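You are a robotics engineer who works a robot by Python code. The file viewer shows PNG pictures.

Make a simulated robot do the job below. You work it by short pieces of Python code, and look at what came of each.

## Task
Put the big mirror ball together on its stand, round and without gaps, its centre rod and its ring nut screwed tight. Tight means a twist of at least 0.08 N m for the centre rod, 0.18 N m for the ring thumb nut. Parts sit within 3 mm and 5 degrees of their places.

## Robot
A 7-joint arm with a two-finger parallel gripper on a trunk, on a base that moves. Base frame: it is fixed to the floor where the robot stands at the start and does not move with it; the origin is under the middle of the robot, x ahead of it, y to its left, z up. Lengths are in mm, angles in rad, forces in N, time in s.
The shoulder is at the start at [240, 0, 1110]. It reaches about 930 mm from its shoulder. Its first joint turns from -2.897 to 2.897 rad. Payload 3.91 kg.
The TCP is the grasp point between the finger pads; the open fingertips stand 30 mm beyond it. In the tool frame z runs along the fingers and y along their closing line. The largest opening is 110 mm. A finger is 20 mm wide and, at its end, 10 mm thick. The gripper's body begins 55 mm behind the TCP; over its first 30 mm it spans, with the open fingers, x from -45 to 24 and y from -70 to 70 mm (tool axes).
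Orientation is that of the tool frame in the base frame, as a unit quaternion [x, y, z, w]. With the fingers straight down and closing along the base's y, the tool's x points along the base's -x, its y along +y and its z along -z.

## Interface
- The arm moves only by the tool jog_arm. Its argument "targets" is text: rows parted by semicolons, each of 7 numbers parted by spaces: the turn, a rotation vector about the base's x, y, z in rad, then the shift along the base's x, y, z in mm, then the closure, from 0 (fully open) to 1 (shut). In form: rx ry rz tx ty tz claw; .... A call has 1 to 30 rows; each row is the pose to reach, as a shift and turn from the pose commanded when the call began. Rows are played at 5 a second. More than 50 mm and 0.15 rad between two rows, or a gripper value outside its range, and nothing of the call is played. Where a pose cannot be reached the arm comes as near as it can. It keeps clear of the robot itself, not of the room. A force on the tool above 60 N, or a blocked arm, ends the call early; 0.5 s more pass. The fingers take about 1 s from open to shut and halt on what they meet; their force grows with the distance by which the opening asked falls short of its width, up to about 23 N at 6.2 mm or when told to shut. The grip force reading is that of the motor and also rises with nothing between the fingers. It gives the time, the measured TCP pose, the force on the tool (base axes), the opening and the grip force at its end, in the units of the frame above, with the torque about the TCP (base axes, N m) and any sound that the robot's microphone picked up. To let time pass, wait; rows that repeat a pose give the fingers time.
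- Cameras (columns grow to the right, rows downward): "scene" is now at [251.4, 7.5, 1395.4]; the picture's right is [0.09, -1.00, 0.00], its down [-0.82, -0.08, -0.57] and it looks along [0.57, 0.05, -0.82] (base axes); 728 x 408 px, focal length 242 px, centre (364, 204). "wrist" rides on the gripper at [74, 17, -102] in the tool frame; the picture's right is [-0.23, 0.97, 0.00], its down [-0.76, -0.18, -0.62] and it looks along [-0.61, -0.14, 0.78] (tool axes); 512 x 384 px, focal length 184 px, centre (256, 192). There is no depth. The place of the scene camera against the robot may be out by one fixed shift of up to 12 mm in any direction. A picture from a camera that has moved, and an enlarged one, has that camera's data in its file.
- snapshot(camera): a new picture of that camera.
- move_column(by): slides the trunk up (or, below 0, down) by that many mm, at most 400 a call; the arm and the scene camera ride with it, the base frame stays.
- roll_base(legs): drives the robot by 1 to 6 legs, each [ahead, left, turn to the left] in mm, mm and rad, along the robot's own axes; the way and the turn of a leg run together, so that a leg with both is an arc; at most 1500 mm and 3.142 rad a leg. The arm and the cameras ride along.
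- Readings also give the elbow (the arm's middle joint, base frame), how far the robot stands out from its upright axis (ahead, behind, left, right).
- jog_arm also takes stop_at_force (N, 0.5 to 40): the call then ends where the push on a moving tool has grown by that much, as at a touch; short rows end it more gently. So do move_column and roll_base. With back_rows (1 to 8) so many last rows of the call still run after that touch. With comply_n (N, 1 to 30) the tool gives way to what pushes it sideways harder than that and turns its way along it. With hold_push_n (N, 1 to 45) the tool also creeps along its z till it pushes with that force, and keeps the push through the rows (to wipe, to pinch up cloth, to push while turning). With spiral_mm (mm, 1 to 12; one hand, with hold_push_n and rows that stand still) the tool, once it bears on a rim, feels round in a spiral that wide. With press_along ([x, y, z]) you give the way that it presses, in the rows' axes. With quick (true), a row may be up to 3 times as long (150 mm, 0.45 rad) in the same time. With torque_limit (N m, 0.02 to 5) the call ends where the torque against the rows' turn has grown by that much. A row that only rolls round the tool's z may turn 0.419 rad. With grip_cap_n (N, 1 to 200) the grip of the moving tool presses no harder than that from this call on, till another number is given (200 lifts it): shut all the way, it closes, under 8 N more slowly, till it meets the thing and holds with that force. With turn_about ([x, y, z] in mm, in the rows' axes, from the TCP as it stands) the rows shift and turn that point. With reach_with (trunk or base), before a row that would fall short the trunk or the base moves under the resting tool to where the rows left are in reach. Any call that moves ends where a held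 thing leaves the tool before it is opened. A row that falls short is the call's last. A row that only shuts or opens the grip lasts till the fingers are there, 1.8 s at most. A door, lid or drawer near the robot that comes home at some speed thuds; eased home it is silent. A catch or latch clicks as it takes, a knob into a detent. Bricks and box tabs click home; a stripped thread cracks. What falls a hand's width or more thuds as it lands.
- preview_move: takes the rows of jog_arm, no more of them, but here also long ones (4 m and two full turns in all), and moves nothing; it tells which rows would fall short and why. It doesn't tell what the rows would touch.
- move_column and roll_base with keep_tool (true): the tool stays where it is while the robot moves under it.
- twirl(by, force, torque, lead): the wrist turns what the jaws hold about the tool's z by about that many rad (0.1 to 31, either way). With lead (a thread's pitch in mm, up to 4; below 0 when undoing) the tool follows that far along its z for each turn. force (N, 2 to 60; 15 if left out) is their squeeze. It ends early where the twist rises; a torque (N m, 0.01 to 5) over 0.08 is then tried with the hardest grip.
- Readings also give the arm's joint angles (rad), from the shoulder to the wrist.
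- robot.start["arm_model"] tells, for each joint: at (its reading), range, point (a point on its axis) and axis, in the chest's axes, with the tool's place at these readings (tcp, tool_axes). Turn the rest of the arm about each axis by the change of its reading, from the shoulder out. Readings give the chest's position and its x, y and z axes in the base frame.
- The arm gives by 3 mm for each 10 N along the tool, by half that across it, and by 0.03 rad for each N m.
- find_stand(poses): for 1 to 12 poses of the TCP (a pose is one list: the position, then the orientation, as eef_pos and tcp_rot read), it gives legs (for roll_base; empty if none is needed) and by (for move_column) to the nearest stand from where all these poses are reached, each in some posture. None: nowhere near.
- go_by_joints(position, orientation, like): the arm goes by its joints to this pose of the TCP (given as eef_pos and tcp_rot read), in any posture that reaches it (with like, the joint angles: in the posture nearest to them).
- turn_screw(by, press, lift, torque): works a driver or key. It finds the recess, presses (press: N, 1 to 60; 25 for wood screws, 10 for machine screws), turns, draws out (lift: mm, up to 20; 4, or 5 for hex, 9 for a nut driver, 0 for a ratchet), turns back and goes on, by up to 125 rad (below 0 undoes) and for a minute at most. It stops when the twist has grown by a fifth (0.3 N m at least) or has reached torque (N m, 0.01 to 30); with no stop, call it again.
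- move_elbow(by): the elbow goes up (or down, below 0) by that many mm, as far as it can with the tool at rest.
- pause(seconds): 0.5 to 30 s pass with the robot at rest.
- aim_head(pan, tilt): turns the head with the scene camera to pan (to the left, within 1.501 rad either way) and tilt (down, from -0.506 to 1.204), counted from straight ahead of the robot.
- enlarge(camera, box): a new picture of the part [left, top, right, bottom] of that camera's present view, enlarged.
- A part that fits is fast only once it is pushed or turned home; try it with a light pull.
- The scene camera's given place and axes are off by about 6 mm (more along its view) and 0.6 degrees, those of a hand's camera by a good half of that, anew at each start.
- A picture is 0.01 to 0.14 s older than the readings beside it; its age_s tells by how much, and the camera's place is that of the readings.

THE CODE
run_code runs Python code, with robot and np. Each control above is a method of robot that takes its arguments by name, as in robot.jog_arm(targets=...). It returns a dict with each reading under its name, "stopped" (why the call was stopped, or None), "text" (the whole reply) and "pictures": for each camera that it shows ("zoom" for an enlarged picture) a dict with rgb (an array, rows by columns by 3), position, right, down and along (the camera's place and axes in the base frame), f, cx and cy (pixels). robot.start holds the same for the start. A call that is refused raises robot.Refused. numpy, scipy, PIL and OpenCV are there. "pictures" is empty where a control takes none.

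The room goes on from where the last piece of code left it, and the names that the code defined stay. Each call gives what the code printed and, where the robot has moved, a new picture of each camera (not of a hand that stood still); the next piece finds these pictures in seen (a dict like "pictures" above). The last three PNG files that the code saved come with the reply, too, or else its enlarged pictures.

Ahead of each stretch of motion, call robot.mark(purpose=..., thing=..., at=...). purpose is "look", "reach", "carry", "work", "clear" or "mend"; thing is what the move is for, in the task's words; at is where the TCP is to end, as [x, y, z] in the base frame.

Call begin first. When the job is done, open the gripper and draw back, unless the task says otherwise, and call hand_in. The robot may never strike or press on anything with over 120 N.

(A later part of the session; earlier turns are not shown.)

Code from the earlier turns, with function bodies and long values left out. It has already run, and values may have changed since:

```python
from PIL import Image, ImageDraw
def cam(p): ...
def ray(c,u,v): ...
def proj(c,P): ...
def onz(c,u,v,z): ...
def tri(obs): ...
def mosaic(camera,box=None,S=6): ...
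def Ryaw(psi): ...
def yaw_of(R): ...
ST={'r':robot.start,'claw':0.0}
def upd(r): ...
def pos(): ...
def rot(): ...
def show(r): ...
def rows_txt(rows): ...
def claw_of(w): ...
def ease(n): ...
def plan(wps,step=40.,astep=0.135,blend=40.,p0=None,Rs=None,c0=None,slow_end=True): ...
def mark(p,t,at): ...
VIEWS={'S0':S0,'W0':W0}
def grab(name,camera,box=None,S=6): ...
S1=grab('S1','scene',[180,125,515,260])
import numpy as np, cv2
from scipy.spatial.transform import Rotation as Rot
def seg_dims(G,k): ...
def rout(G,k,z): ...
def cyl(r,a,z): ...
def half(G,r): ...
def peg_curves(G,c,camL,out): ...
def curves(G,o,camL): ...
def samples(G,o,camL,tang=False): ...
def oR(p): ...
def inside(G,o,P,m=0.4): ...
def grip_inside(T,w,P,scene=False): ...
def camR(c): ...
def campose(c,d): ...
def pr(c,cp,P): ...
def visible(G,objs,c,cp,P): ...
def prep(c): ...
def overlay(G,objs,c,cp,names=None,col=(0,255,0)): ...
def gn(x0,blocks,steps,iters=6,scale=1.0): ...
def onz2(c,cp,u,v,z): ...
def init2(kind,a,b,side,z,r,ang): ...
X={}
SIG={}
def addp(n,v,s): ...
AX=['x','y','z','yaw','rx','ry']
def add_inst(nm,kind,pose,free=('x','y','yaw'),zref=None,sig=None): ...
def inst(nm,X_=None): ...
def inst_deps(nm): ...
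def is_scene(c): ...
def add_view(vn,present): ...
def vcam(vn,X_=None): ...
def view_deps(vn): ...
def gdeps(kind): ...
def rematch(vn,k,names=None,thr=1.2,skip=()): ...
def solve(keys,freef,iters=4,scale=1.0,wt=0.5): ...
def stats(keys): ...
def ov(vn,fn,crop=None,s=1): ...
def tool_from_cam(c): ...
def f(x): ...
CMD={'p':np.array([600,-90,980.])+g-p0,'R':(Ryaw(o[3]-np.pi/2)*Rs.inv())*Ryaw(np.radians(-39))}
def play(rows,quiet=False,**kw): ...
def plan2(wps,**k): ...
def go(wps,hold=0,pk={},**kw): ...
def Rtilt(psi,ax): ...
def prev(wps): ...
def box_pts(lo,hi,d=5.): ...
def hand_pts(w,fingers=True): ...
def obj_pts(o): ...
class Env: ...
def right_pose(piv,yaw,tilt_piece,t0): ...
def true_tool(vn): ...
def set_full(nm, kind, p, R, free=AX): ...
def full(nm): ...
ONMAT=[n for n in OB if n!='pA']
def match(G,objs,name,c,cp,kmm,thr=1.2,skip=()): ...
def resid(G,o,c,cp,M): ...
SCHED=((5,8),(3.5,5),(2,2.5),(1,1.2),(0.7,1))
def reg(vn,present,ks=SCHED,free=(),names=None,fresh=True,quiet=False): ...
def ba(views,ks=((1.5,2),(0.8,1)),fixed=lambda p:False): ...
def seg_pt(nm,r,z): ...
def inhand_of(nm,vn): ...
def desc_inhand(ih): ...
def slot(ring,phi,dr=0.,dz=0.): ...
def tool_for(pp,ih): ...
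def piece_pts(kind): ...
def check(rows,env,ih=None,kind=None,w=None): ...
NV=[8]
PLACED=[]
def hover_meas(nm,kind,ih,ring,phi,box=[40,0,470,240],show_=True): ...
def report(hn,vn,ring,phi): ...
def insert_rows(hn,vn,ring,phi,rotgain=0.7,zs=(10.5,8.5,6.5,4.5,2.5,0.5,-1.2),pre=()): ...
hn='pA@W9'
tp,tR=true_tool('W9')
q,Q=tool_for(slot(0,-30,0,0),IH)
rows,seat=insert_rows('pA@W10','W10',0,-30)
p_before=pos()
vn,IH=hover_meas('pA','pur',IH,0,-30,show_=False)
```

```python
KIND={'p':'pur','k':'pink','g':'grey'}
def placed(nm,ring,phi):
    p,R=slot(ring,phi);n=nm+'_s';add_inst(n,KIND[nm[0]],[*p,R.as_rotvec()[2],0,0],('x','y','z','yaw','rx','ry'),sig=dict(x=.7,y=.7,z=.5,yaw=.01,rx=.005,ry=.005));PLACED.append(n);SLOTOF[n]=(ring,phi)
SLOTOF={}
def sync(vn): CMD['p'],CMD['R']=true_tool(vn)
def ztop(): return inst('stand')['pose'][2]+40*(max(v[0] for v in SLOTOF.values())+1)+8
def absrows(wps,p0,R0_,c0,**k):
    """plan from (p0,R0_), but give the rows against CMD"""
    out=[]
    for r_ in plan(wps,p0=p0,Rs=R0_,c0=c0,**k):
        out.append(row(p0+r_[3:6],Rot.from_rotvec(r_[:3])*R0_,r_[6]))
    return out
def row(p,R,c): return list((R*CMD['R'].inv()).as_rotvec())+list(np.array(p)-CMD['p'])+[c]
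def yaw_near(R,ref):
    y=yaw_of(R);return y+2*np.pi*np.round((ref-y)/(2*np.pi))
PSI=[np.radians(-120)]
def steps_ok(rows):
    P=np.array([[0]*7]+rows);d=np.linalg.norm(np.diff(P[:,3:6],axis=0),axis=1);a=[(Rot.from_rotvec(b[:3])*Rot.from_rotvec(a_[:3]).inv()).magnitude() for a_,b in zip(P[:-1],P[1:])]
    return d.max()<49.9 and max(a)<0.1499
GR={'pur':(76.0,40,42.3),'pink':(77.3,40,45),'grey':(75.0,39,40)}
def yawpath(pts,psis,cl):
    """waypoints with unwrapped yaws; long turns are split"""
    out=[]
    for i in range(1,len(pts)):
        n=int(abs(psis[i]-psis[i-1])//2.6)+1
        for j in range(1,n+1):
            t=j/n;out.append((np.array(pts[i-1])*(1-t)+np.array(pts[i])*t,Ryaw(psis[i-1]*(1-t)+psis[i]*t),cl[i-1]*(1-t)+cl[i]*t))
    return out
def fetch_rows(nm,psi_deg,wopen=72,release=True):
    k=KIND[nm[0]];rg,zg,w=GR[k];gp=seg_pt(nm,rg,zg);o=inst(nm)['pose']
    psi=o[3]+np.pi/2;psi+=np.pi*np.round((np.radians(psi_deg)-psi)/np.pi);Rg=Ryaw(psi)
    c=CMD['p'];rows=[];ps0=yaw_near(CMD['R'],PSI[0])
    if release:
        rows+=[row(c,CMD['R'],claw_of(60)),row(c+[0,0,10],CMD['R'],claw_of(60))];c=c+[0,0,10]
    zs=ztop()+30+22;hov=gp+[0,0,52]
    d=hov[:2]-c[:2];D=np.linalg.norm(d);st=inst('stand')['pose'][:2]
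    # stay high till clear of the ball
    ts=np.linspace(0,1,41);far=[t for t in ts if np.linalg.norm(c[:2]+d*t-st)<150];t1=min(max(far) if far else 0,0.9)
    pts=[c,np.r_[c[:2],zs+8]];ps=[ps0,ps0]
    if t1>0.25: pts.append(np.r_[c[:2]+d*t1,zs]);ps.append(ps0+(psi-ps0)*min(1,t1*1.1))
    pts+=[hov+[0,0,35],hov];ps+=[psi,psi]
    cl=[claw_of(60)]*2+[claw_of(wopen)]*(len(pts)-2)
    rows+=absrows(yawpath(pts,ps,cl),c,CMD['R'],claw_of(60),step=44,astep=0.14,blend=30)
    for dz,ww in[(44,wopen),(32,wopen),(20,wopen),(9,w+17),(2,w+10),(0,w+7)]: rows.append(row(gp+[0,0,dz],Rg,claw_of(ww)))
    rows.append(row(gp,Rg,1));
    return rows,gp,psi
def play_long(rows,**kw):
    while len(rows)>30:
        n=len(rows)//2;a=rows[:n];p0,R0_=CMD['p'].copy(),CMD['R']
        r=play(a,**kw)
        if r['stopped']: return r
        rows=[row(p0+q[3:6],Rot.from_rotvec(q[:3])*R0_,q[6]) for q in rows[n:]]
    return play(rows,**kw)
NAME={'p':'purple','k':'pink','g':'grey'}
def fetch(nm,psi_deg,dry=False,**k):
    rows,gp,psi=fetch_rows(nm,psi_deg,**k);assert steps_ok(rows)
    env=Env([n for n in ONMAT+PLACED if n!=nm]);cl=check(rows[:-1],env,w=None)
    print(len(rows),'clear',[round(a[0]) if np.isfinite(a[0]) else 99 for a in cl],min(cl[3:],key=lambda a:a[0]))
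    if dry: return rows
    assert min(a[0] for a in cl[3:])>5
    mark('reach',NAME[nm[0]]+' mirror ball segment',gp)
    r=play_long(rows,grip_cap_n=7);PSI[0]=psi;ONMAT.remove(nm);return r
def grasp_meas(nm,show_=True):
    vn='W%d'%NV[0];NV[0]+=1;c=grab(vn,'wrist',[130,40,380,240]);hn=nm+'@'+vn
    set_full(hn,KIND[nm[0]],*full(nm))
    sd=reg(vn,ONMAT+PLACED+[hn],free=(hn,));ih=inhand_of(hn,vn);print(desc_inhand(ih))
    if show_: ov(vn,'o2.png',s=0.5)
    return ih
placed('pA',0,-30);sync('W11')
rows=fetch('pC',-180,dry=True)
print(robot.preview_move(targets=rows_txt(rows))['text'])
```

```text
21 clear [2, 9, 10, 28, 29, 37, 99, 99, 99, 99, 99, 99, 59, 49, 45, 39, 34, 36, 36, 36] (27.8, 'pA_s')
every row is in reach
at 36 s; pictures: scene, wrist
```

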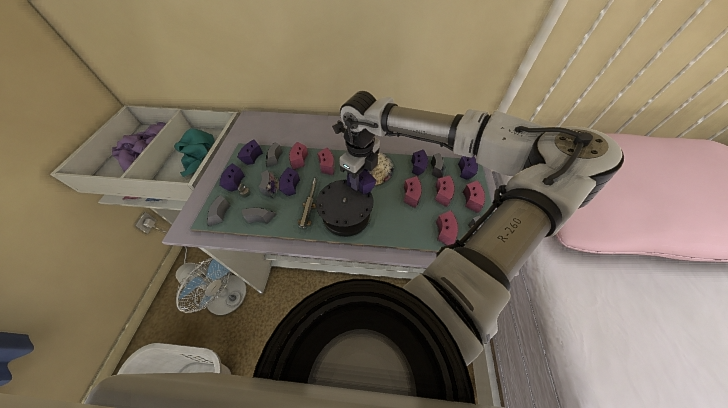

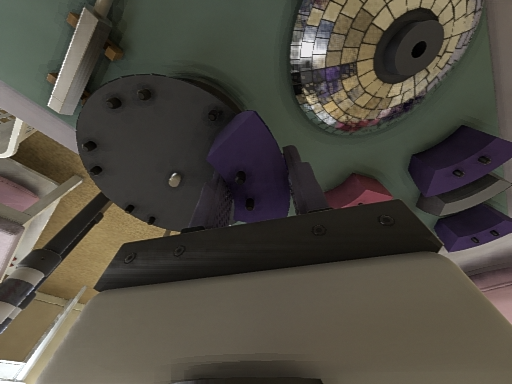

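```python
def clear(nm,w=68):
    c=CMD['p'];R=CMD['R'];mark('clear',NAME[nm[0]]+' mirror ball segment',c+[0,0,52])
    rows=[row(c,R,claw_of(w))]+[row(c+[0,0,z],R,claw_of(w)) for z in(9,23,39,52)]
    return play(rows,quiet=True)
def fetch_rows(nm,psi_deg,wopen=72):
    k=KIND[nm[0]];rg,zg,w=GR[k];gp=seg_pt(nm,rg,zg);o=inst(nm)['pose']
    psi=o[3]+np.pi/2;psi+=np.pi*np.round((np.radians(psi_deg)-psi)/np.pi);Rg=Ryaw(psi)
    c=CMD['p'];ps0=yaw_near(CMD['R'],PSI[0])
    zs=ztop()+30+25;hov=gp+[0,0,56]
    d=hov[:2]-c[:2];st=inst('stand')['pose'][:2]
    ts=np.linspace(0,1,41);far=[t for t in ts if np.linalg.norm(c[:2]+d*t-st)<150];t1=float(np.clip(max(far) if far else 0,0.15,0.9))
    pts=[c,np.r_[c[:2]+d*t1,max(zs,c[2])],hov+[0,0,30],hov];ps=[ps0,ps0+(psi-ps0)*min(1,t1*1.1),psi,psi]
    cl=[ST['claw']]+[claw_of(wopen)]*3
    rows=absrows(yawpath(pts,ps,cl),c,CMD['R'],ST['claw'],step=44,astep=0.14,blend=30)
    for dz,ww in[(46,wopen),(34,wopen),(22,wopen),(10,w+18),(3,w+11),(0,w+7)]: rows.append(row(gp+[0,0,dz],Rg,claw_of(ww)))
    rows.append(row(gp,Rg,1));
    return rows,gp,psi
def fetch(nm,psi_deg,dry=False,**k):
    rows,gp,psi=fetch_rows(nm,psi_deg,**k);assert steps_ok(rows)
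    env=Env([n for n in ONMAT+PLACED if n!=nm],EXTRA);cl=check(rows[:-1],env,w=None)
    print(len(rows),'clear',[round(a[0]) if np.isfinite(a[0]) else 99 for a in cl],min(cl,key=lambda a:a[0]))
    pv=robot.preview_move(targets=rows_txt(rows[-30:] if len(rows)<=30 else rows[::2]))['text'];print(pv)
    if dry: return rows
    assert min(a[0] for a in cl)>5 and pv.startswith('every')
    mark('reach',NAME[nm[0]]+' mirror ball segment',gp)
    r=play_long(rows,grip_cap_n=7);PSI[0]=psi;ONMAT.remove(nm);return r
cpS=vcam('S1')
nutp=onz2(S1,cpS,388,393,X['zm']+16);print('nut',nutp)
EXTRA={'nut':box_pts([-15,-15,-16],[15,15,30],4)+nutp,'rod':box_pts([565,183,770],[755,222,798],4)}
clear('pA');r=fetch('pC',-180);IH=grasp_meas('pC')
```

```text
nut [681.17 416.22 784.24]
18 clear [18, 30, 40, 99, 99, 99, 99, 99, 99, 99, 52, 46, 40, 35, 36, 36, 36] (18.5, 'pA_s')
every row is in reach
t 43.3 pos [846.6, -299.9, 807.7] yaw 179.77 zaxis [-0.002, -0.002, -1.0] F [0.2, 0.9, -0.6] M [-0.01, -0.01, 0.02] w 42.3 g 6.2 stop None
   q [0.881, 1.522, -1.815, 0.864, -1.449, 1.356, -0.021] elbow [493.0, -256.4, 1091.0] chest [139.0, 1.5, 1111.9] {"joints allow a turn about the tool's z of": [2.967, -2.967]}
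   meas-cmd [ 0.32  2.67 -0.54] [-0.11  0.11 -0.14]
W12 {'W12': (77, 0.22)} [-1.58  0.43  0.69  0.06  0.23 -0.11] {'gB': 10, 'mat': 11, 'pC@W12': 56}
top-mid in tool [ 1.86 -0.31 -0.15]  tilt x,y deg [0.33 0.78]  yaw deg -0.10
at 43 s; pictures: scene, wrist, W12.png, o2.png
```

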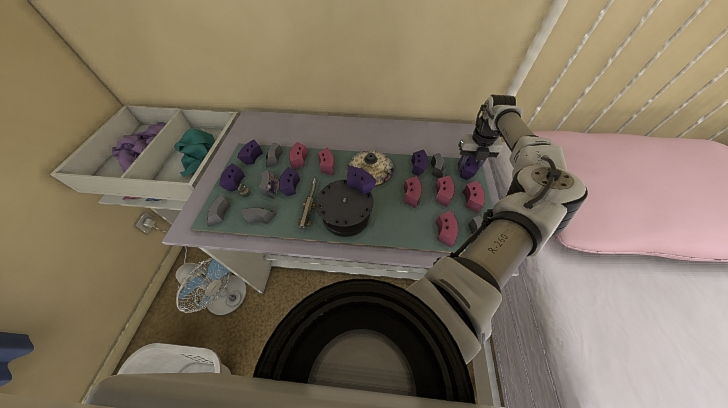

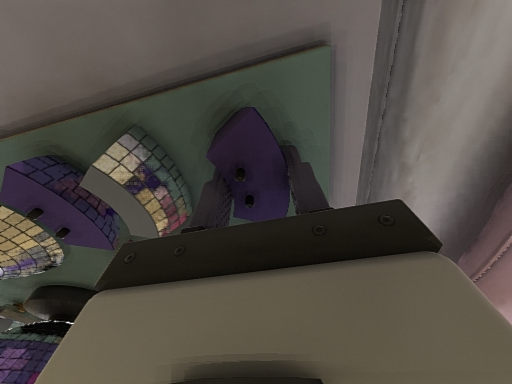

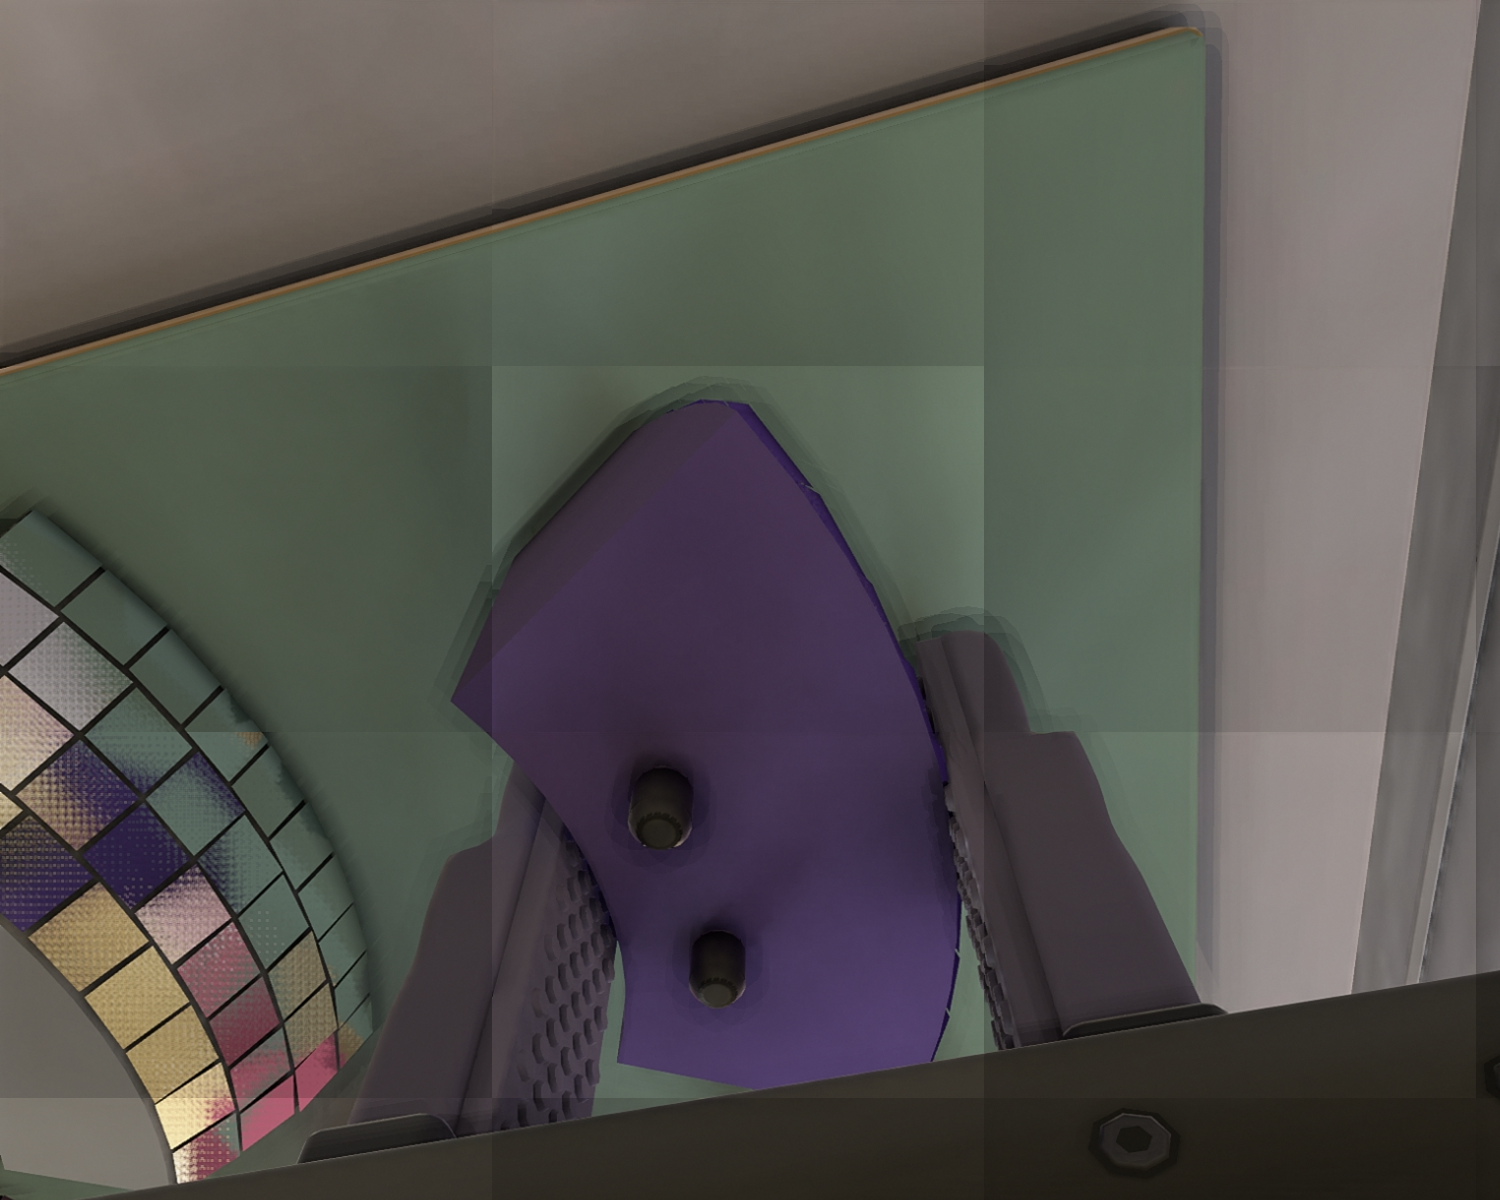

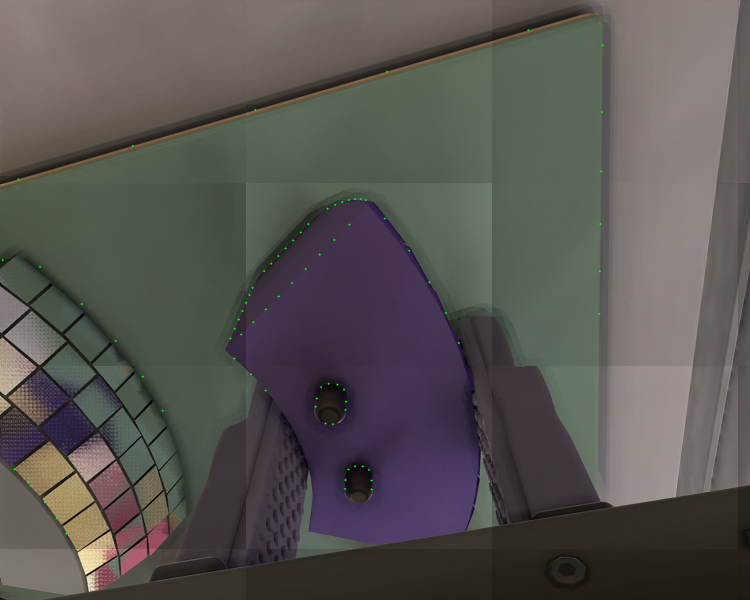

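```python
def grab(name,camera,box=None,S=6):
    c=mosaic(camera,box,S); c['state']={k:v for k,v in ST['r'].items() if k!='pictures'}
    VIEWS[name]=c; return c
def tiny(): Image.fromarray(np.zeros((4,4,3),np.uint8)).save('t.png')
def carry_rows(nm,ih,ring,phi,dr=5.):
    c=CMD['p'];R=CMD['R'];ps0=yaw_near(R,PSI[0])
    hp,hR=tool_for(slot(ring,phi,dr,12.5),ih);psi=yaw_near(hR,np.radians(-110))
    if abs(psi+2*np.pi-ps0)<abs(psi-ps0) and psi+2*np.pi<np.radians(50): psi+=2*np.pi
    if abs(psi-2*np.pi-ps0)<abs(psi-ps0) and psi-2*np.pi>np.radians(-280): psi-=2*np.pi
    st=inst('stand')['pose'][:2];zs=max(ztop()+22+40,hp[2]+30)
    A=tool_for(slot(ring,phi,34,0),ih)[0];B=tool_for(slot(ring,phi,24,26),ih)[0]
    d=A[:2]-c[:2];ts=np.linspace(0,1,41)
    er=(A[:2]-st)/np.linalg.norm(A[:2]-st);outside=(-d/np.linalg.norm(d))@er>0.8 and abs(psi-ps0)<0.7
    near=[t for t in ts if np.linalg.norm(c[:2]+d*t-st)<185];t1=float(np.clip(min(near),0.0,0.8))
    up=c+[0,0,62]
    if outside: pts=[c,up,np.r_[c[:2]+d*t1,max(B[2]+18,up[2])],B];ps=[ps0,ps0,psi,psi]
    else:
        pts=[c,up,np.r_[c[:2]+d*t1,zs],np.r_[A[:2],zs],B];ps=[ps0,ps0,ps0+(psi-ps0)*max(t1,.2),psi,psi]
    rows=[row(c+[0,0,8],R,1)];pts[0]=c+[0,0,8]
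    wp=yawpath(pts,ps,[1]*len(pts));wp[-1]=(wp[-1][0],hR,1)
    if not outside: wp[-2]=(wp[-2][0],hR,1)
    rows+=absrows(wp,pts[0],R,1,step=42,astep=0.14,blend=35)
    for a,b in[(16,19),(9,14),(dr,12.5),(dr,12.5)]: rows.append(row(tool_for(slot(ring,phi,a,b),ih)[0],hR,1))
    return rows,tool_for(slot(ring,phi),ih)[0],psi
def carry(nm,ih,ring,phi,dry=False):
    rows,seat,psi=carry_rows(nm,ih,ring,phi);assert steps_ok(rows)
    k=KIND[nm[0]];env=Env(ONMAT+PLACED,EXTRA);cl=check(rows,env,ih,k,GR[k][2]);m=[min(a[0],a[2]) for a in cl]
    print(len(rows),'psi',round(np.degrees(psi)),'clear',[round(a) if np.isfinite(a) else 99 for a in m])
    pv=robot.preview_move(targets=rows_txt(rows if len(rows)<=30 else rows[::2]))['text'];print(pv)
    if dry: return rows
    assert min(m[2:-4])>8 and pv.startswith('every')
    mark('carry',NAME[nm[0]]+' mirror ball segment',seat)
    r=play_long(rows);PSI[0]=psi;return r
def hover_meas(nm,ih,ring,phi,box=[40,0,430,240],show_=True,free=()):
    kind=KIND[nm[0]];vn='W%d'%NV[0];NV[0]+=1;c=grab(vn,'wrist',box);tp,tR=tool_from_cam(c);hn=nm+'@'+vn
    set_full(hn,kind,tp+tR.apply(ih[0]),tR*ih[1])
    pres=ONMAT+PLACED+[hn];add_view(vn,pres)
    reg(vn,pres,ks=SCHED[:3],free=(),names=ONMAT+PLACED,fresh=False,quiet=True)
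    tp,tR=true_tool(vn);set_full(hn,kind,tp+tR.apply(ih[0]),tR*ih[1])
    sd=reg(vn,pres,ks=SCHED[1:],free=(hn,)+tuple(free),fresh=False)
    ih=report(hn,vn,ring,phi)
    if show_: ov(vn,'o1.png',s=0.4)
    else: tiny()
    return vn,ih
def placed_report(names=None):
    for n in names or PLACED:
        p,R=full(n);sp,sR=slot(*SLOTOF[n]);print(n,SLOTOF[n],'off',sR.inv().apply(p+R.apply([75,0,20])-sp)-[75,0,20],'deg',np.degrees((sR.inv()*R).as_rotvec()))
r=carry('pC',IH,0,-90)
vn,IH=hover_meas('pC',IH,0,-90,free=('pA_s',));placed_report()
```

```text
17 psi -180 clear [31, 36, 47, 40, 45, 58, 99, 99, 99, 56, 34, 14, 12, 8, 5, 2, 2]
every row is in reach
t 46.9 pos [626.4, 9.3, 895.1] yaw -179.88 zaxis [0.006, -0.014, -0.9999] F [-0.4, 0.1, -0.4] M [0.03, 0.01, 0.01] w 42.2 g 5.7 stop None
   q [1.051, 1.819, -1.733, 2.213, -1.477, 1.306, 1.127] elbow [445.6, -286.1, 1197.0] chest [139.1, 1.5, 1112.4] {"joints allow a turn about the tool's z of": [1.92, -4.014]}
   meas-cmd [-1.43  4.13 -0.6 ] [-0.02 -0.01  0.02]
W13 {'W13': (299, 0.39)} [-0.22 -0.55  0.83 -0.03 -0.11 -0.09] {'kA': 18, 'kB': 39, 'gD': 39, 'stand': 71, 'mat': 9, 'pA_s': 65, 'pC@W13': 58}
top-mid in tool [ 2.   -0.39  0.11]  tilt x,y deg [-0.06  3.11]  yaw deg -0.29
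offset at the holes (radial,tangential,up) [ 1.65 -1.18 12.89] turn deg [ 0.57  2.22 -0.16]
true-cmd [-1.75  1.74  0.3 ] [-0.11 -0.19  0.03]
pA_s (0, -30) off [-0.75  0.51  0.03] deg [-0.18  0.02  0.44]
at 47 s; pictures: scene, wrist, o1.png
```

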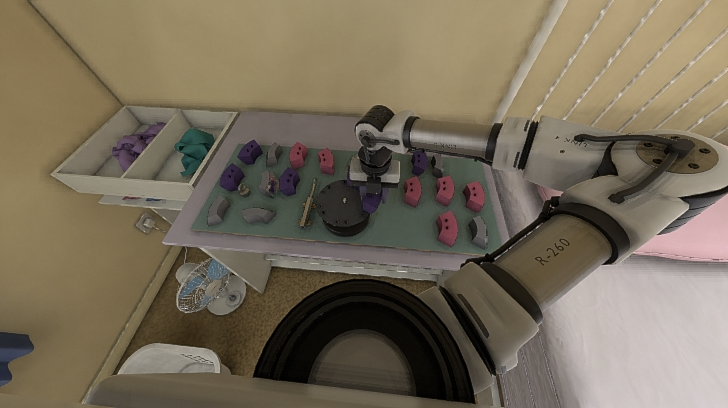

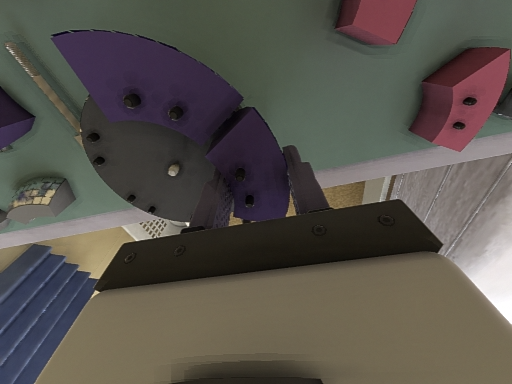

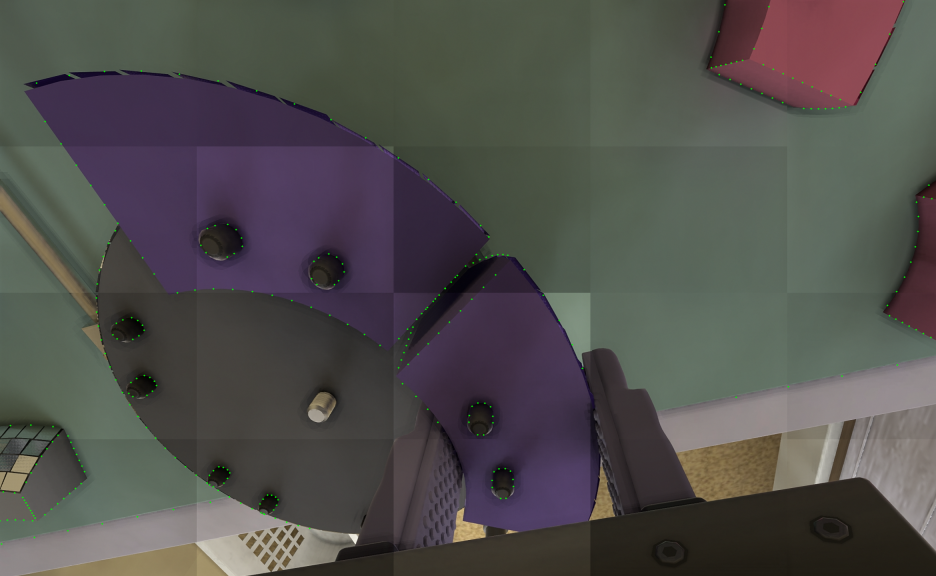

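```python
a=VIEWS['W12']['rgb'][350:1150,380:1080];c=VIEWS['W13']
b=overlay(X,{n:inst(n) for n in c['present']},c,vcam('W13'))[590:1390,920:1620]
g_=lambda im:(255*(im/255.)**0.6).astype(np.uint8)
Image.fromarray(np.hstack([g_(a),g_(b)])).save('a.png')
```

```text
at 47 s; pictures: a.png
```

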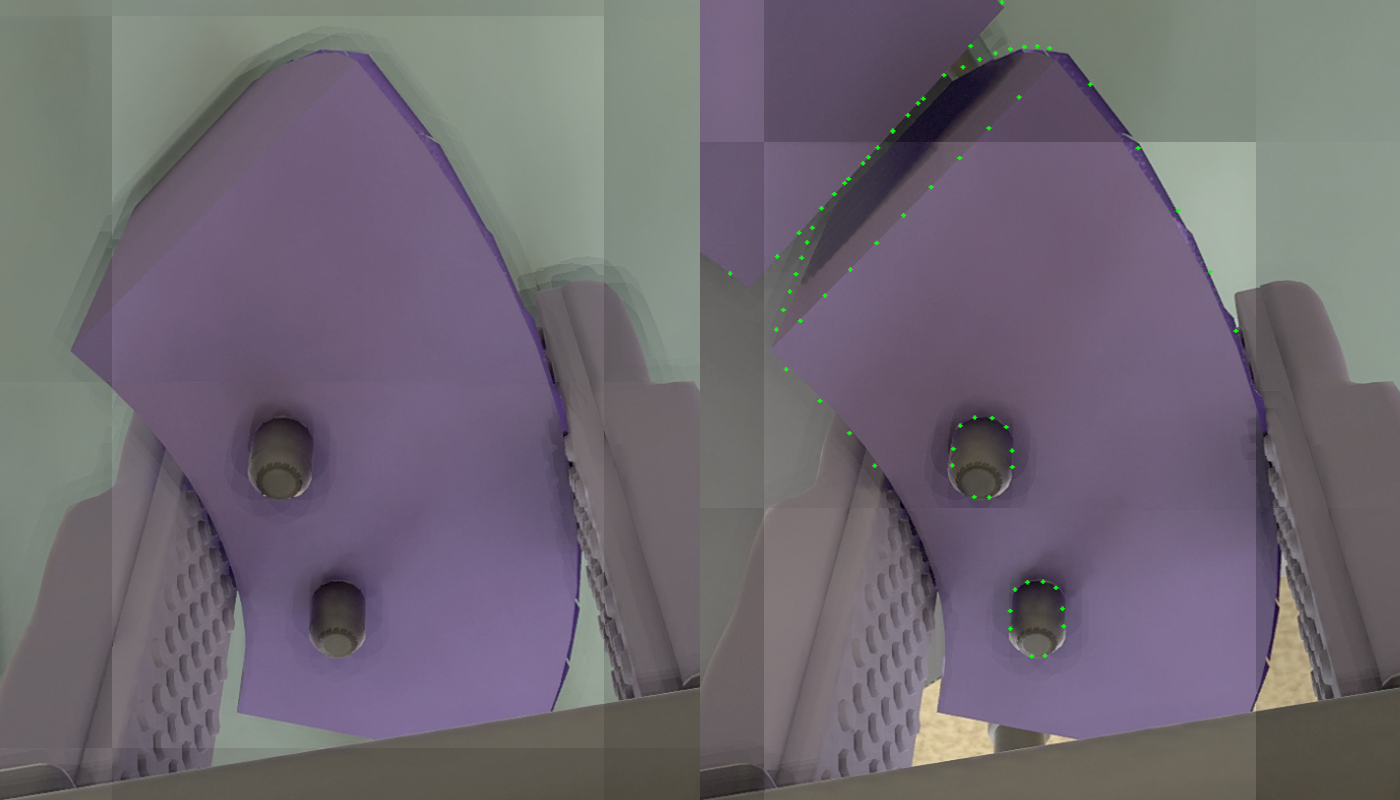

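```python
def grasp_fit(nm,vn):
    hn=nm+'@'+vn;o=inst(nm)['pose']
    add_inst(hn,KIND[nm[0]],o,AX,sig=dict(x=3,y=3,z=0.5,yaw=0.03,rx=0.0015,ry=0.0015))
    sd=reg(vn,ONMAT+PLACED+[hn],free=(hn,));ih=inhand_of(hn,vn);print(desc_inhand(ih));return ih
def grasp_meas(nm,show_=True):
    vn='W%d'%NV[0];NV[0]+=1;c=grab(vn,'wrist',[130,40,380,240]);ih=grasp_fit(nm,vn)
    if show_: ov(vn,'o2.png',crop=(300,250,1200,1150),s=0.5)
    else: tiny()
    return ih
def hover_fit(nm,vn,ih,ring,phi,free=(),loose=False):
    kind=KIND[nm[0]];c=VIEWS[vn];tp,tR=tool_from_cam(c);hn=nm+'@'+vn
    set_full(hn,kind,tp+tR.apply(ih[0]),tR*ih[1])
    pres=ONMAT+PLACED+[hn];add_view(vn,pres)
    reg(vn,pres,ks=SCHED,free=free,names=ONMAT+PLACED,fresh=False)
    tp,tR=true_tool(vn);set_full(hn,kind,tp+tR.apply(ih[0]),tR*ih[1])
    for a in('rx','ry'): SIG[hn+'.'+a]=0.03 if loose else 0.002
    p_0,R_0=full(hn)
    for k,sc in([(3,4),(2,2.5)] if loose else [])+[(1.0,1.5),(0.6,1)]:
        rematch(vn,k,[hn]);solve([(vn,hn)],lambda p:p.startswith(hn+'.'),scale=sc,wt=1)
    p,R=full(hn);print('moved in hand',R_0.inv().apply(p+R.apply([76,0,40])-p_0)-[76,0,40],stats([(vn,hn)]))
    return report(hn,vn,ring,phi)
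def hover_meas(nm,ih,ring,phi,box=[40,0,430,240],show_=True,free=(),loose=False):
    vn='W%d'%NV[0];NV[0]+=1;c=grab(vn,'wrist',box);ih=hover_fit(nm,vn,ih,ring,phi,free,loose)
    if show_: ov(vn,'o1.png',s=0.36)
    else: tiny()
    return vn,ih
IH=grasp_fit('pC','W12');IH=hover_fit('pC','W13',IH,0,-90,free=('pA_s',));placed_report()
```

```text
W12 {'W12': (77, 0.2)} [-1.81  0.34  0.74  0.1   0.14 -0.12] {'gB': 10, 'mat': 11, 'pC@W12': 56}
top-mid in tool [ 1.85 -0.31 -0.08]  tilt x,y deg [-0.27 -0.02]  yaw deg 0.07
W13 {'W13': (241, 0.36)} [-0.22 -0.55  0.83 -0.03 -0.11 -0.09] {'kA': 18, 'kB': 39, 'gD': 39, 'stand': 71, 'mat': 9, 'pA_s': 65}
moved in hand [0.05 0.15 0.29] {'W13': (59, 0.25)}
top-mid in tool [ 2.   -0.26 -0.37]  tilt x,y deg [-0.17 -0.05]  yaw deg 0.04
offset at the holes (radial,tangential,up) [ 3.97 -1.14 12.91] turn deg [ 0.69 -0.94  0.16]
true-cmd [-1.75  1.74  0.3 ] [-0.11 -0.19  0.03]
pA_s (0, -30) off [-0.75  0.51  0.03] deg [-0.18  0.02  0.44]
at 47 s; pictures: none, as the robot has not moved
```

```python
def insert(nm,vn,ring,phi,dr0=0.2,dt=0.,force=3):
    hn=nm+'@'+vn;tp,tR=true_tool(vn);p,R=full(hn);sp,sR=slot(ring,phi)
    dv=(sR*R.inv()).as_rotvec();D=Rot.from_rotvec(dv)
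    ref=p+R.apply([68,0,0]);tgt=sp+sR.apply([68+dr0,dt,0]);sh=tgt+D.apply(tp-ref)-tp;er=sR.apply([1,0,0])
    e=(ref-tgt)@er;z0=ref[2]-tgt[2]
    rows=[list(dv)+list(sh+er*a+[0,0,z])+[1] for a,z in[(e*0.45,min(z0,12.5)),(0,11.5),(0,10),(0,7.5),(0,5),(0,2.5),(0,0.5),(0,-1),(0,-2),(0,-2)]]
    mark('carry',NAME[nm[0]]+' mirror ball segment',tp+sh)
    r=play(rows,stop_at_force=force,quiet=True);print('stop:',(r['stopped'] or 'none')[:20],'F',r['wrist_force'],'w',r['gripper_width'],'t',r['time'],[k for k in r if 'sound' in k or 'heard' in k]);return r
r=insert('pC',vn,0,-90)
vn,IH=hover_meas('pC',IH,0,-90,free=('pA_s',));placed_report()
```

```text
stop: stopped in row 7: th F [0.0, 2.1, 0.0] w 42.2 t 48.8 []
W14 {'W14': (228, 0.4)} [-0.7  -0.6   1.08 -0.13 -0.1   0.08] {'kA': 6, 'kB': 37, 'gD': 40, 'stand': 69, 'mat': 11, 'pA_s': 65}
moved in hand [0.05 0.07 0.2 ] {'W14': (44, 0.2)}
top-mid in tool [ 2.08 -0.2  -0.57]  tilt x,y deg [-0.15 -0.06]  yaw deg 0.32
offset at the holes (radial,tangential,up) [0.8  0.8  7.07] turn deg [-0.03  0.1   0.38]
true-cmd [-0.73 -1.69 -0.25] [-0.08 -0.17 -0.07]
pA_s (0, -30) off [-0.76  0.72 -0.16] deg [-0.13  0.02  0.29]
at 49 s; pictures: scene, wrist, o1.png
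```

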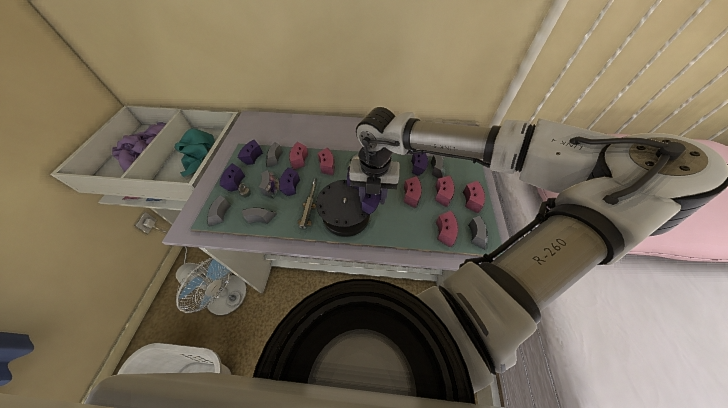

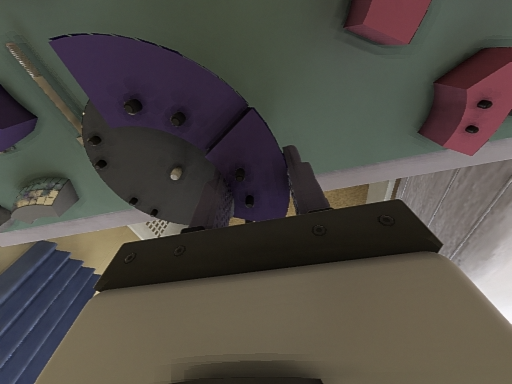

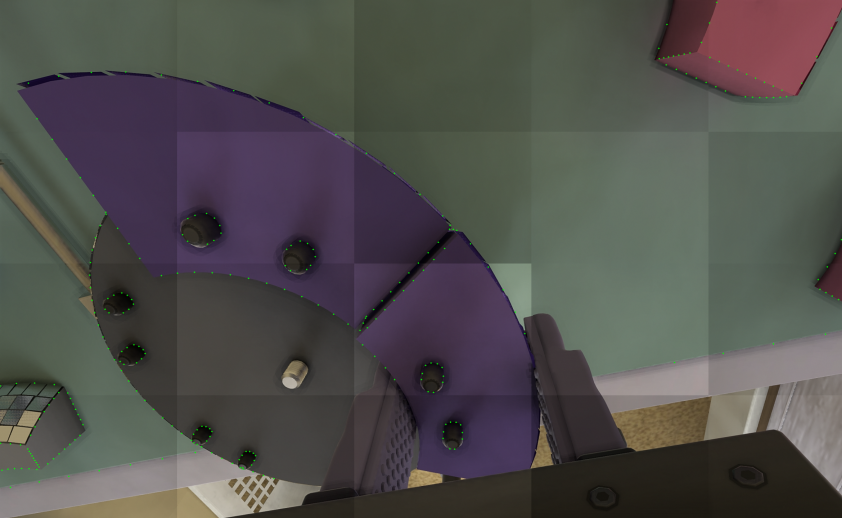

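```python
def insert(nm,vn,ring,phi,dr0=0.0,dt=0.,force=7,gain=1.):
    hn=nm+'@'+vn;tp,tR=true_tool(vn);p,R=full(hn);sp,sR=slot(ring,phi)
    dv=(sR*R.inv()).as_rotvec()*gain;D=Rot.from_rotvec(dv)
    ref=p+R.apply([68,0,0]);tgt=sp+sR.apply([68+dr0,dt,0]);sh=tgt+D.apply(tp-ref)-tp;er=sR.apply([1,0,0])
    e=(ref-tgt)@er;z0=ref[2]-tgt[2]
    seq=[(e*0.45,min(z0,12.5)),(0,min(z0,11.5))] if z0>9.5 else [(0,z0)]
    seq+=[(0,z) for z in(10,7.5,5,2.5,0.5,-0.8,-1.8,-1.8) if z<z0-1]
    rows=[list(dv)+list(sh+er*a+[0,0,z])+[1] for a,z in seq]
    mark('carry',NAME[nm[0]]+' mirror ball segment',tp+sh)
    r=play(rows,stop_at_force=force,quiet=True);print('stop:',(r['stopped'] or 'none')[:20],'F',r['wrist_force'],'w',r['gripper_width'],'t',r['time'],[(k,r[k]) for k in r if 'sound' in k or 'heard' in k]);return r
r=insert('pC',vn,0,-90,gain=0.7)
vn,IH=hover_meas('pC',IH,0,-90,free=('pA_s',),show_=False);placed_report()
```

```text
stop: stopped in row 7: th F [0.3, -0.6, 0.6] w 42.2 t 50.8 []
W15 {'W15': (214, 0.39)} [-0.97 -0.6  -0.12 -0.05 -0.09  0.02] {'kB': 36, 'gD': 37, 'stand': 67, 'mat': 10, 'pA_s': 64}
moved in hand [-0.06 -0.1   0.06] {'W15': (41, 0.15)}
top-mid in tool [ 1.98 -0.26 -0.64]  tilt x,y deg [-0.14 -0.06]  yaw deg 0.43
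offset at the holes (radial,tangential,up) [0.34 0.39 0.47] turn deg [ 0.02 -0.33 -0.04]
true-cmd [ 0.87 -1.27  0.34] [-0.16 -0.   -0.13]
pA_s (0, -30) off [-0.79  0.7  -0.09] deg [-0.12 -0.02  0.28]
at 51 s; pictures: scene, wrist
```

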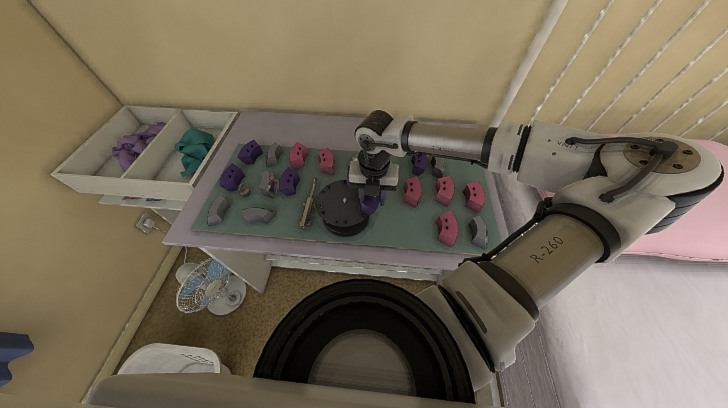

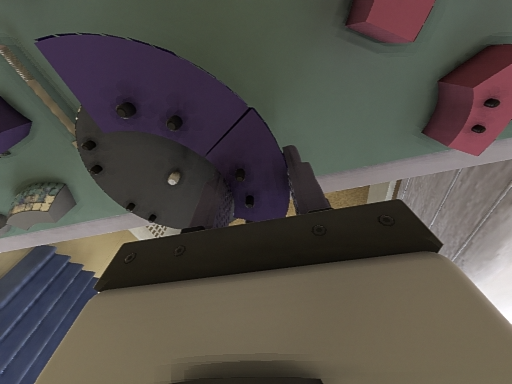

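```python
def to_tool_plane(vn,u,v,x=10.):
    c=VIEWS[vn];cp=vcam(vn);tp,tR=true_tool(vn);o=tR.inv().apply(cp[0]-tp);d=tR.inv().apply(cp[1]@np.array([(u-c['cx'])/c['f'],(v-c['cy'])/c['f'],1]))
    return o+d*(x-o[0])/d[0]
print('W12, opening 42.3')
for q in[(915,643),(945,633),(988,633),(1018,678),(1030,733),(1073,733),(1108,800),(1115,828),(1197,1003),(1063,1030),(1222,1010),(1000,1048)]: print(q,to_tool_plane('W12',*q,9.)-[0,42.3/2,0])
for q in[(512,770),(492,838),(448,858),(410,975),(350,1122),(312,1133)]: print(q,to_tool_plane('W12',*q,9.)+[0,42.3/2,0])
placed('pC',0,-90);sync(vn)
rows=fetch_rows('pB',-180)[0]
for n in ONMAT: print(n,inst(n)['pose'][:2].round(0),round(np.degrees(inst(n)['pose'][3])),end='; ')
```

```text
W12, opening 42.3
(915, 643) [ 9.    0.39 32.14]
(945, 633) [ 9.    4.46 33.14]
(988, 633) [ 9.    9.65 30.52]
(1018, 678) [ 9.   11.03 17.27]
(1030, 733) [9.   9.97 4.53]
(1073, 733) [ 9.   14.26  2.78]
(1108, 800) [  9.    14.67 -10.7 ]
(1115, 828) [  9.    14.16 -15.43]
(1197, 1003) [  9.    14.36 -39.77]
(1063, 1030) [  9.     3.87 -40.31]
(1222, 1010) [  9.    15.88 -40.93]
(1000, 1048) [  9.    -1.25 -41.14]
(512, 770) [  9.   -11.33  20.86]
(492, 838) [  9.   -11.04   5.31]
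(448, 858) [  9.   -16.08   2.86]
(410, 975) [  9.   -15.47 -17.91]
(350, 1122) [  9.   -16.16 -37.38]
(312, 1133) [  9.   -19.67 -37.96]
pB [848. -64.] -89; pD [725. 210.] 90; pE [725. 400.] 90; pF [825. 384.] 75; kA [ 603. -132.] -90; kB [724. -37.] -90; kC [ 745. -138.] -95; kD [ 724. -226.] -90; kE [802. 250.] -70; kF [847. 210.] 90; gA [ 603. -226.] -90; gB [ 846. -132.] -90; gC [603. 399.] 90; gD [528. 341.] 3; gE [700. 418.] -78; gF [846. 305.] 90; stand [630.  86.] 0; mat [724.  87.] 0; cap [827.  29.] 0;
at 51 s; pictures: none, as the robot has not moved
```

```python
def hand_pts(w,fingers=True):
    P=[box_pts([-45,-72,-130],[26,72,-55],8),box_pts([58,-14,-145],[114,48,-92],8),box_pts([24,0,-150],[70,30,-110],8),box_pts([-50,-50,-260],[50,50,-130],12)]
    if fingers:
        for s_ in(-1,1):
            for b in[([-10,w/2,4],[10,w/2+11,31]),([-10,w/2,-40],[10,w/2+15.5,4]),([-14,w/2,-60],[14,w/2+20,-40])]:
                P.append(box_pts(*b,3)*[1,s_,1])
    return np.concatenate(P)
def grasp_pose(nm,psi_deg):
    k=KIND[nm[0]];rg,zg,w=GR[k];gp=seg_pt(nm,rg,zg);o=inst(nm)['pose']
    psi=o[3]+np.pi/2;psi+=np.pi*np.round((np.radians(psi_deg)-psi)/np.pi)
    return gp,psi,np.array([np.cos(o[3]),np.sin(o[3]),0]),w
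def approach_rows(nm,psi_deg,wopen=72,bias=0.):
    gp,psi,er,w=grasp_pose(nm,psi_deg)
    c=CMD['p'];ps0=yaw_near(CMD['R'],PSI[0])
    zs=ztop()+30+25;hov=gp+[0,0,56]+er*bias
    d=hov[:2]-c[:2];st=inst('stand')['pose'][:2]
    ts=np.linspace(0,1,41);far=[t for t in ts if np.linalg.norm(c[:2]+d*t-st)<150];t1=float(np.clip(max(far) if far else 0,0.15,0.9))
    pts=[c,np.r_[c[:2]+d*t1,max(zs,c[2])],hov+[0,0,30],hov];ps=[ps0,ps0+(psi-ps0)*min(1,t1*1.1),psi,psi]
    cl=[ST['claw']]+[claw_of(wopen)]*3
    rows=absrows(yawpath(pts,ps,cl),c,CMD['R'],ST['claw'],step=44,astep=0.14,blend=30)
    rows.append(row(gp+[0,0,46]+er*bias,Ryaw(psi),claw_of(wopen)))
    return rows
def down_rows(nm,psi_deg,wopen=72,bias=0.):
    gp,psi,er,w=grasp_pose(nm,psi_deg);Rg=Ryaw(psi);rows=[]
    for dz,ww,b in[(34,wopen,1),(22,wopen,1),(10,min(wopen,w+18),0.7),(3,w+11,0.3),(0,w+7,0)]: rows.append(row(gp+[0,0,dz]+er*bias*b,Rg,claw_of(ww)))
    return rows+[row(gp,Rg,1)]
def fetch(nm,psi_deg,dry=False,part='all',**k):
    gp,psi,er,w=grasp_pose(nm,psi_deg)
    a=approach_rows(nm,psi_deg,**k) if part!='down' else [];b=down_rows(nm,psi_deg,**k)
    rows=a+b;assert steps_ok(rows)
    env=Env([n for n in ONMAT+PLACED if n!=nm],EXTRA);cl=check(rows[:-1],env,w=None)
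    print(len(rows),'clear',[round(a[0]) if np.isfinite(a[0]) else 99 for a in cl],min(cl,key=lambda a:a[0]))
    pv=robot.preview_move(targets=rows_txt(rows if len(rows)<=30 else rows[::2]))['text'];print(pv)
    if dry: return rows
    assert min(a[0] for a in cl)>(8 if part=='all' else 3) and pv.startswith('every')
    mark('reach',NAME[nm[0]]+' mirror ball segment',gp)
    if part=='up': rows=a+[a[-1]]
    r=play_long(rows,grip_cap_n=7);PSI[0]=psi
    if part!='up': ONMAT.remove(nm)
    return r
def look(box=[40,0,470,240],free=(),s=0.36):
    vn='W%d'%NV[0];NV[0]+=1;grab(vn,'wrist',box);reg(vn,ONMAT+PLACED,free=free)
    tp,tR=true_tool(vn);print('true-cmd',tp-CMD['p'],np.degrees((tR*CMD['R'].inv()).as_rotvec()))
    if s: ov(vn,'o1.png',s=s)
    else: tiny()
    return vn
clear('pC');r=fetch('pB',-180,part='up',wopen=62,bias=-3);vn=look()
```

```text
15 clear [19, 29, 39, 99, 99, 99, 42, 26, 16, 7, 7, 6, 5, 6] (4.8, 'gB')
every row is in reach
t 55.1 pos [848.3, -136.6, 853.6] yaw -178.51 zaxis [-0.0001, 0.004, -1.0] F [0.0, -0.2, -0.1] M [0.02, 0.02, -0.04] w 62.3 g 0.1 stop None
   q [0.824, 1.632, -1.806, 1.239, -1.431, 1.367, 0.37] elbow [510.3, -240.6, 1125.5] chest [139.1, 1.5, 1112.4] {"joints allow a turn about the tool's z of": [2.618, -3.316]}
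   meas-cmd [-1.19  0.44 -0.64] [0.23 0.   0.15]
W16 {'W16': (246, 0.4)} [-0.67 -1.33  1.09  0.06  0.1  -0.11] {'pB': 91, 'kB': 12, 'kD': 10, 'kE': 9, 'gB': 49, 'mat': 15, 'cap': 60}
true-cmd [-0.7  -1.17 -0.62] [ 0.18 -0.02 -0.02]
at 55 s; pictures: scene, wrist, o1.png
```

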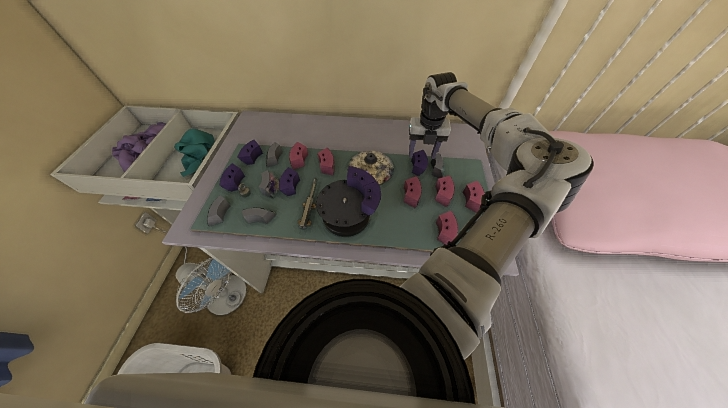

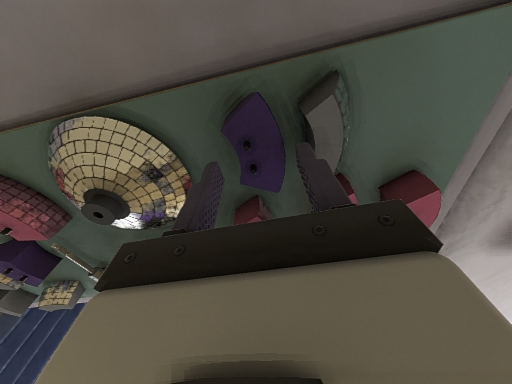

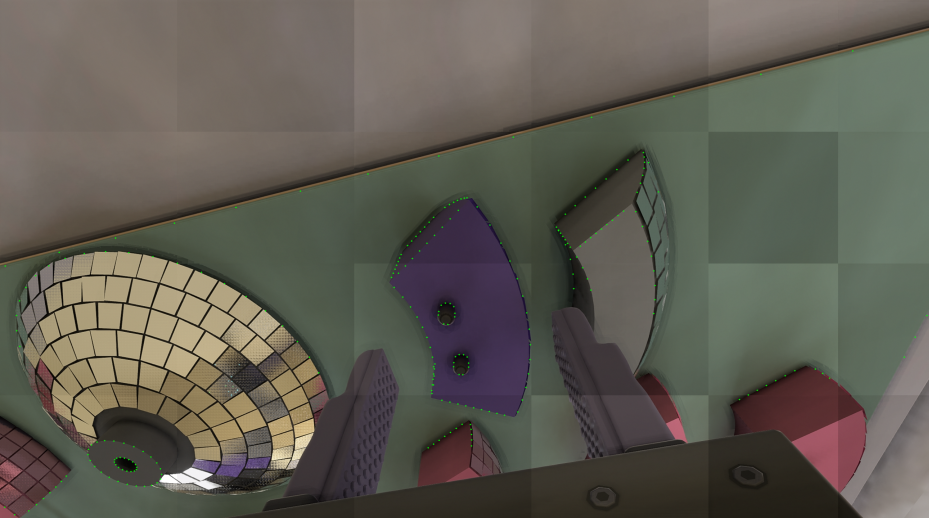

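```python
sync(vn);r=fetch('pB',-180,part='down',wopen=62,bias=-3);IH=grasp_meas('pB',show_=False)
ok=lambda ih,w0:(abs(ST['r']['gripper_width']-w0)<1.5 and np.abs(ih[0]+ih[1].apply([76,0,40])).max()<4)
if ok(IH,42.3):
    r=carry('pB',IH,0,-150)
    vn,IH=hover_meas('pB',IH,0,-150,free=('pC_s',));placed_report()
```

```text
6 clear [7, 7, 6, 5, 6] (4.8, 'gB')
every row is in reach
t 59.2 pos [850.4, -136.2, 807.9] yaw -178.63 zaxis [-0.002, -0.002, -1.0] F [-0.1, -0.2, 0.2] M [0.01, 0.01, -0.03] w 41.9 g 6.8 stop None
   q [0.801, 1.569, -1.85, 1.201, -1.471, 1.312, 0.361] elbow [516.8, -233.6, 1097.9] chest [139.0, 1.5, 1112.4] {"joints allow a turn about the tool's z of": [2.618, -3.316]}
   meas-cmd [ 0.84  3.84 -0.34] [-0.12  0.11  0.03]
W17 {'W17': (112, 0.4)} [-2.29 -0.35 -0.26  0.13 -0.11  0.24] {'gB': 46, 'mat': 5, 'cap': 5, 'pB@W17': 56}
top-mid in tool [-0.75 -0.29 -0.25]  tilt x,y deg [ 0.17 -0.07]  yaw deg -0.54
18 psi -239 clear [10, 13, 38, 49, 99, 99, 51, 32, 27, 23, 28, 30, 14, 12, 8, 5, 2, 2]
every row is in reach
t 63.0 pos [563.1, 47.3, 893.9] yaw 120.67 zaxis [-0.0052, 0.003, -1.0] F [0.6, -0.7, 0.1] M [0.02, 0.01, 0.01] w 41.9 g 6.5 stop None
   q [1.033, 1.815, -1.71, 2.402, -1.501, 1.295, 2.375] elbow [451.8, -281.3, 1194.8] chest [139.0, 1.5, 1112.2] {"joints allow a turn about the tool's z of": [0.698, -5.236]}
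   meas-cmd [ 3.43  2.1  -1.71] [0.28 0.44 0.14]
W18 {'W18': (301, 0.3)} [-0.09  1.    0.95 -0.24 -0.01 -0.17] {'pD': 51, 'kE': 19, 'kF': 50, 'gF': 7, 'stand': 43, 'mat': 4, 'pA_s': 62, 'pC_s': 65}
moved in hand [-0.11 -0.03 -0.12] {'W18': (48, 0.24)}
top-mid in tool [-0.78 -0.4  -0.13]  tilt x,y deg [ 0.2  -0.07]  yaw deg -0.61
offset at the holes (radial,tangential,up) [ 2.9  -0.23 12.65] turn deg [-0.2  -0.23 -0.06]
true-cmd [1.83 1.14 0.3 ] [0.03 0.28 0.01]
pA_s (0, -30) off [-0.79  0.7  -0.09] deg [-0.12 -0.02  0.28]
pC_s (0, -90) off [0.03 0.11 0.09] deg [ 0.01 -0.03  0.06]
at 63 s; pictures: scene, wrist, o1.png
```

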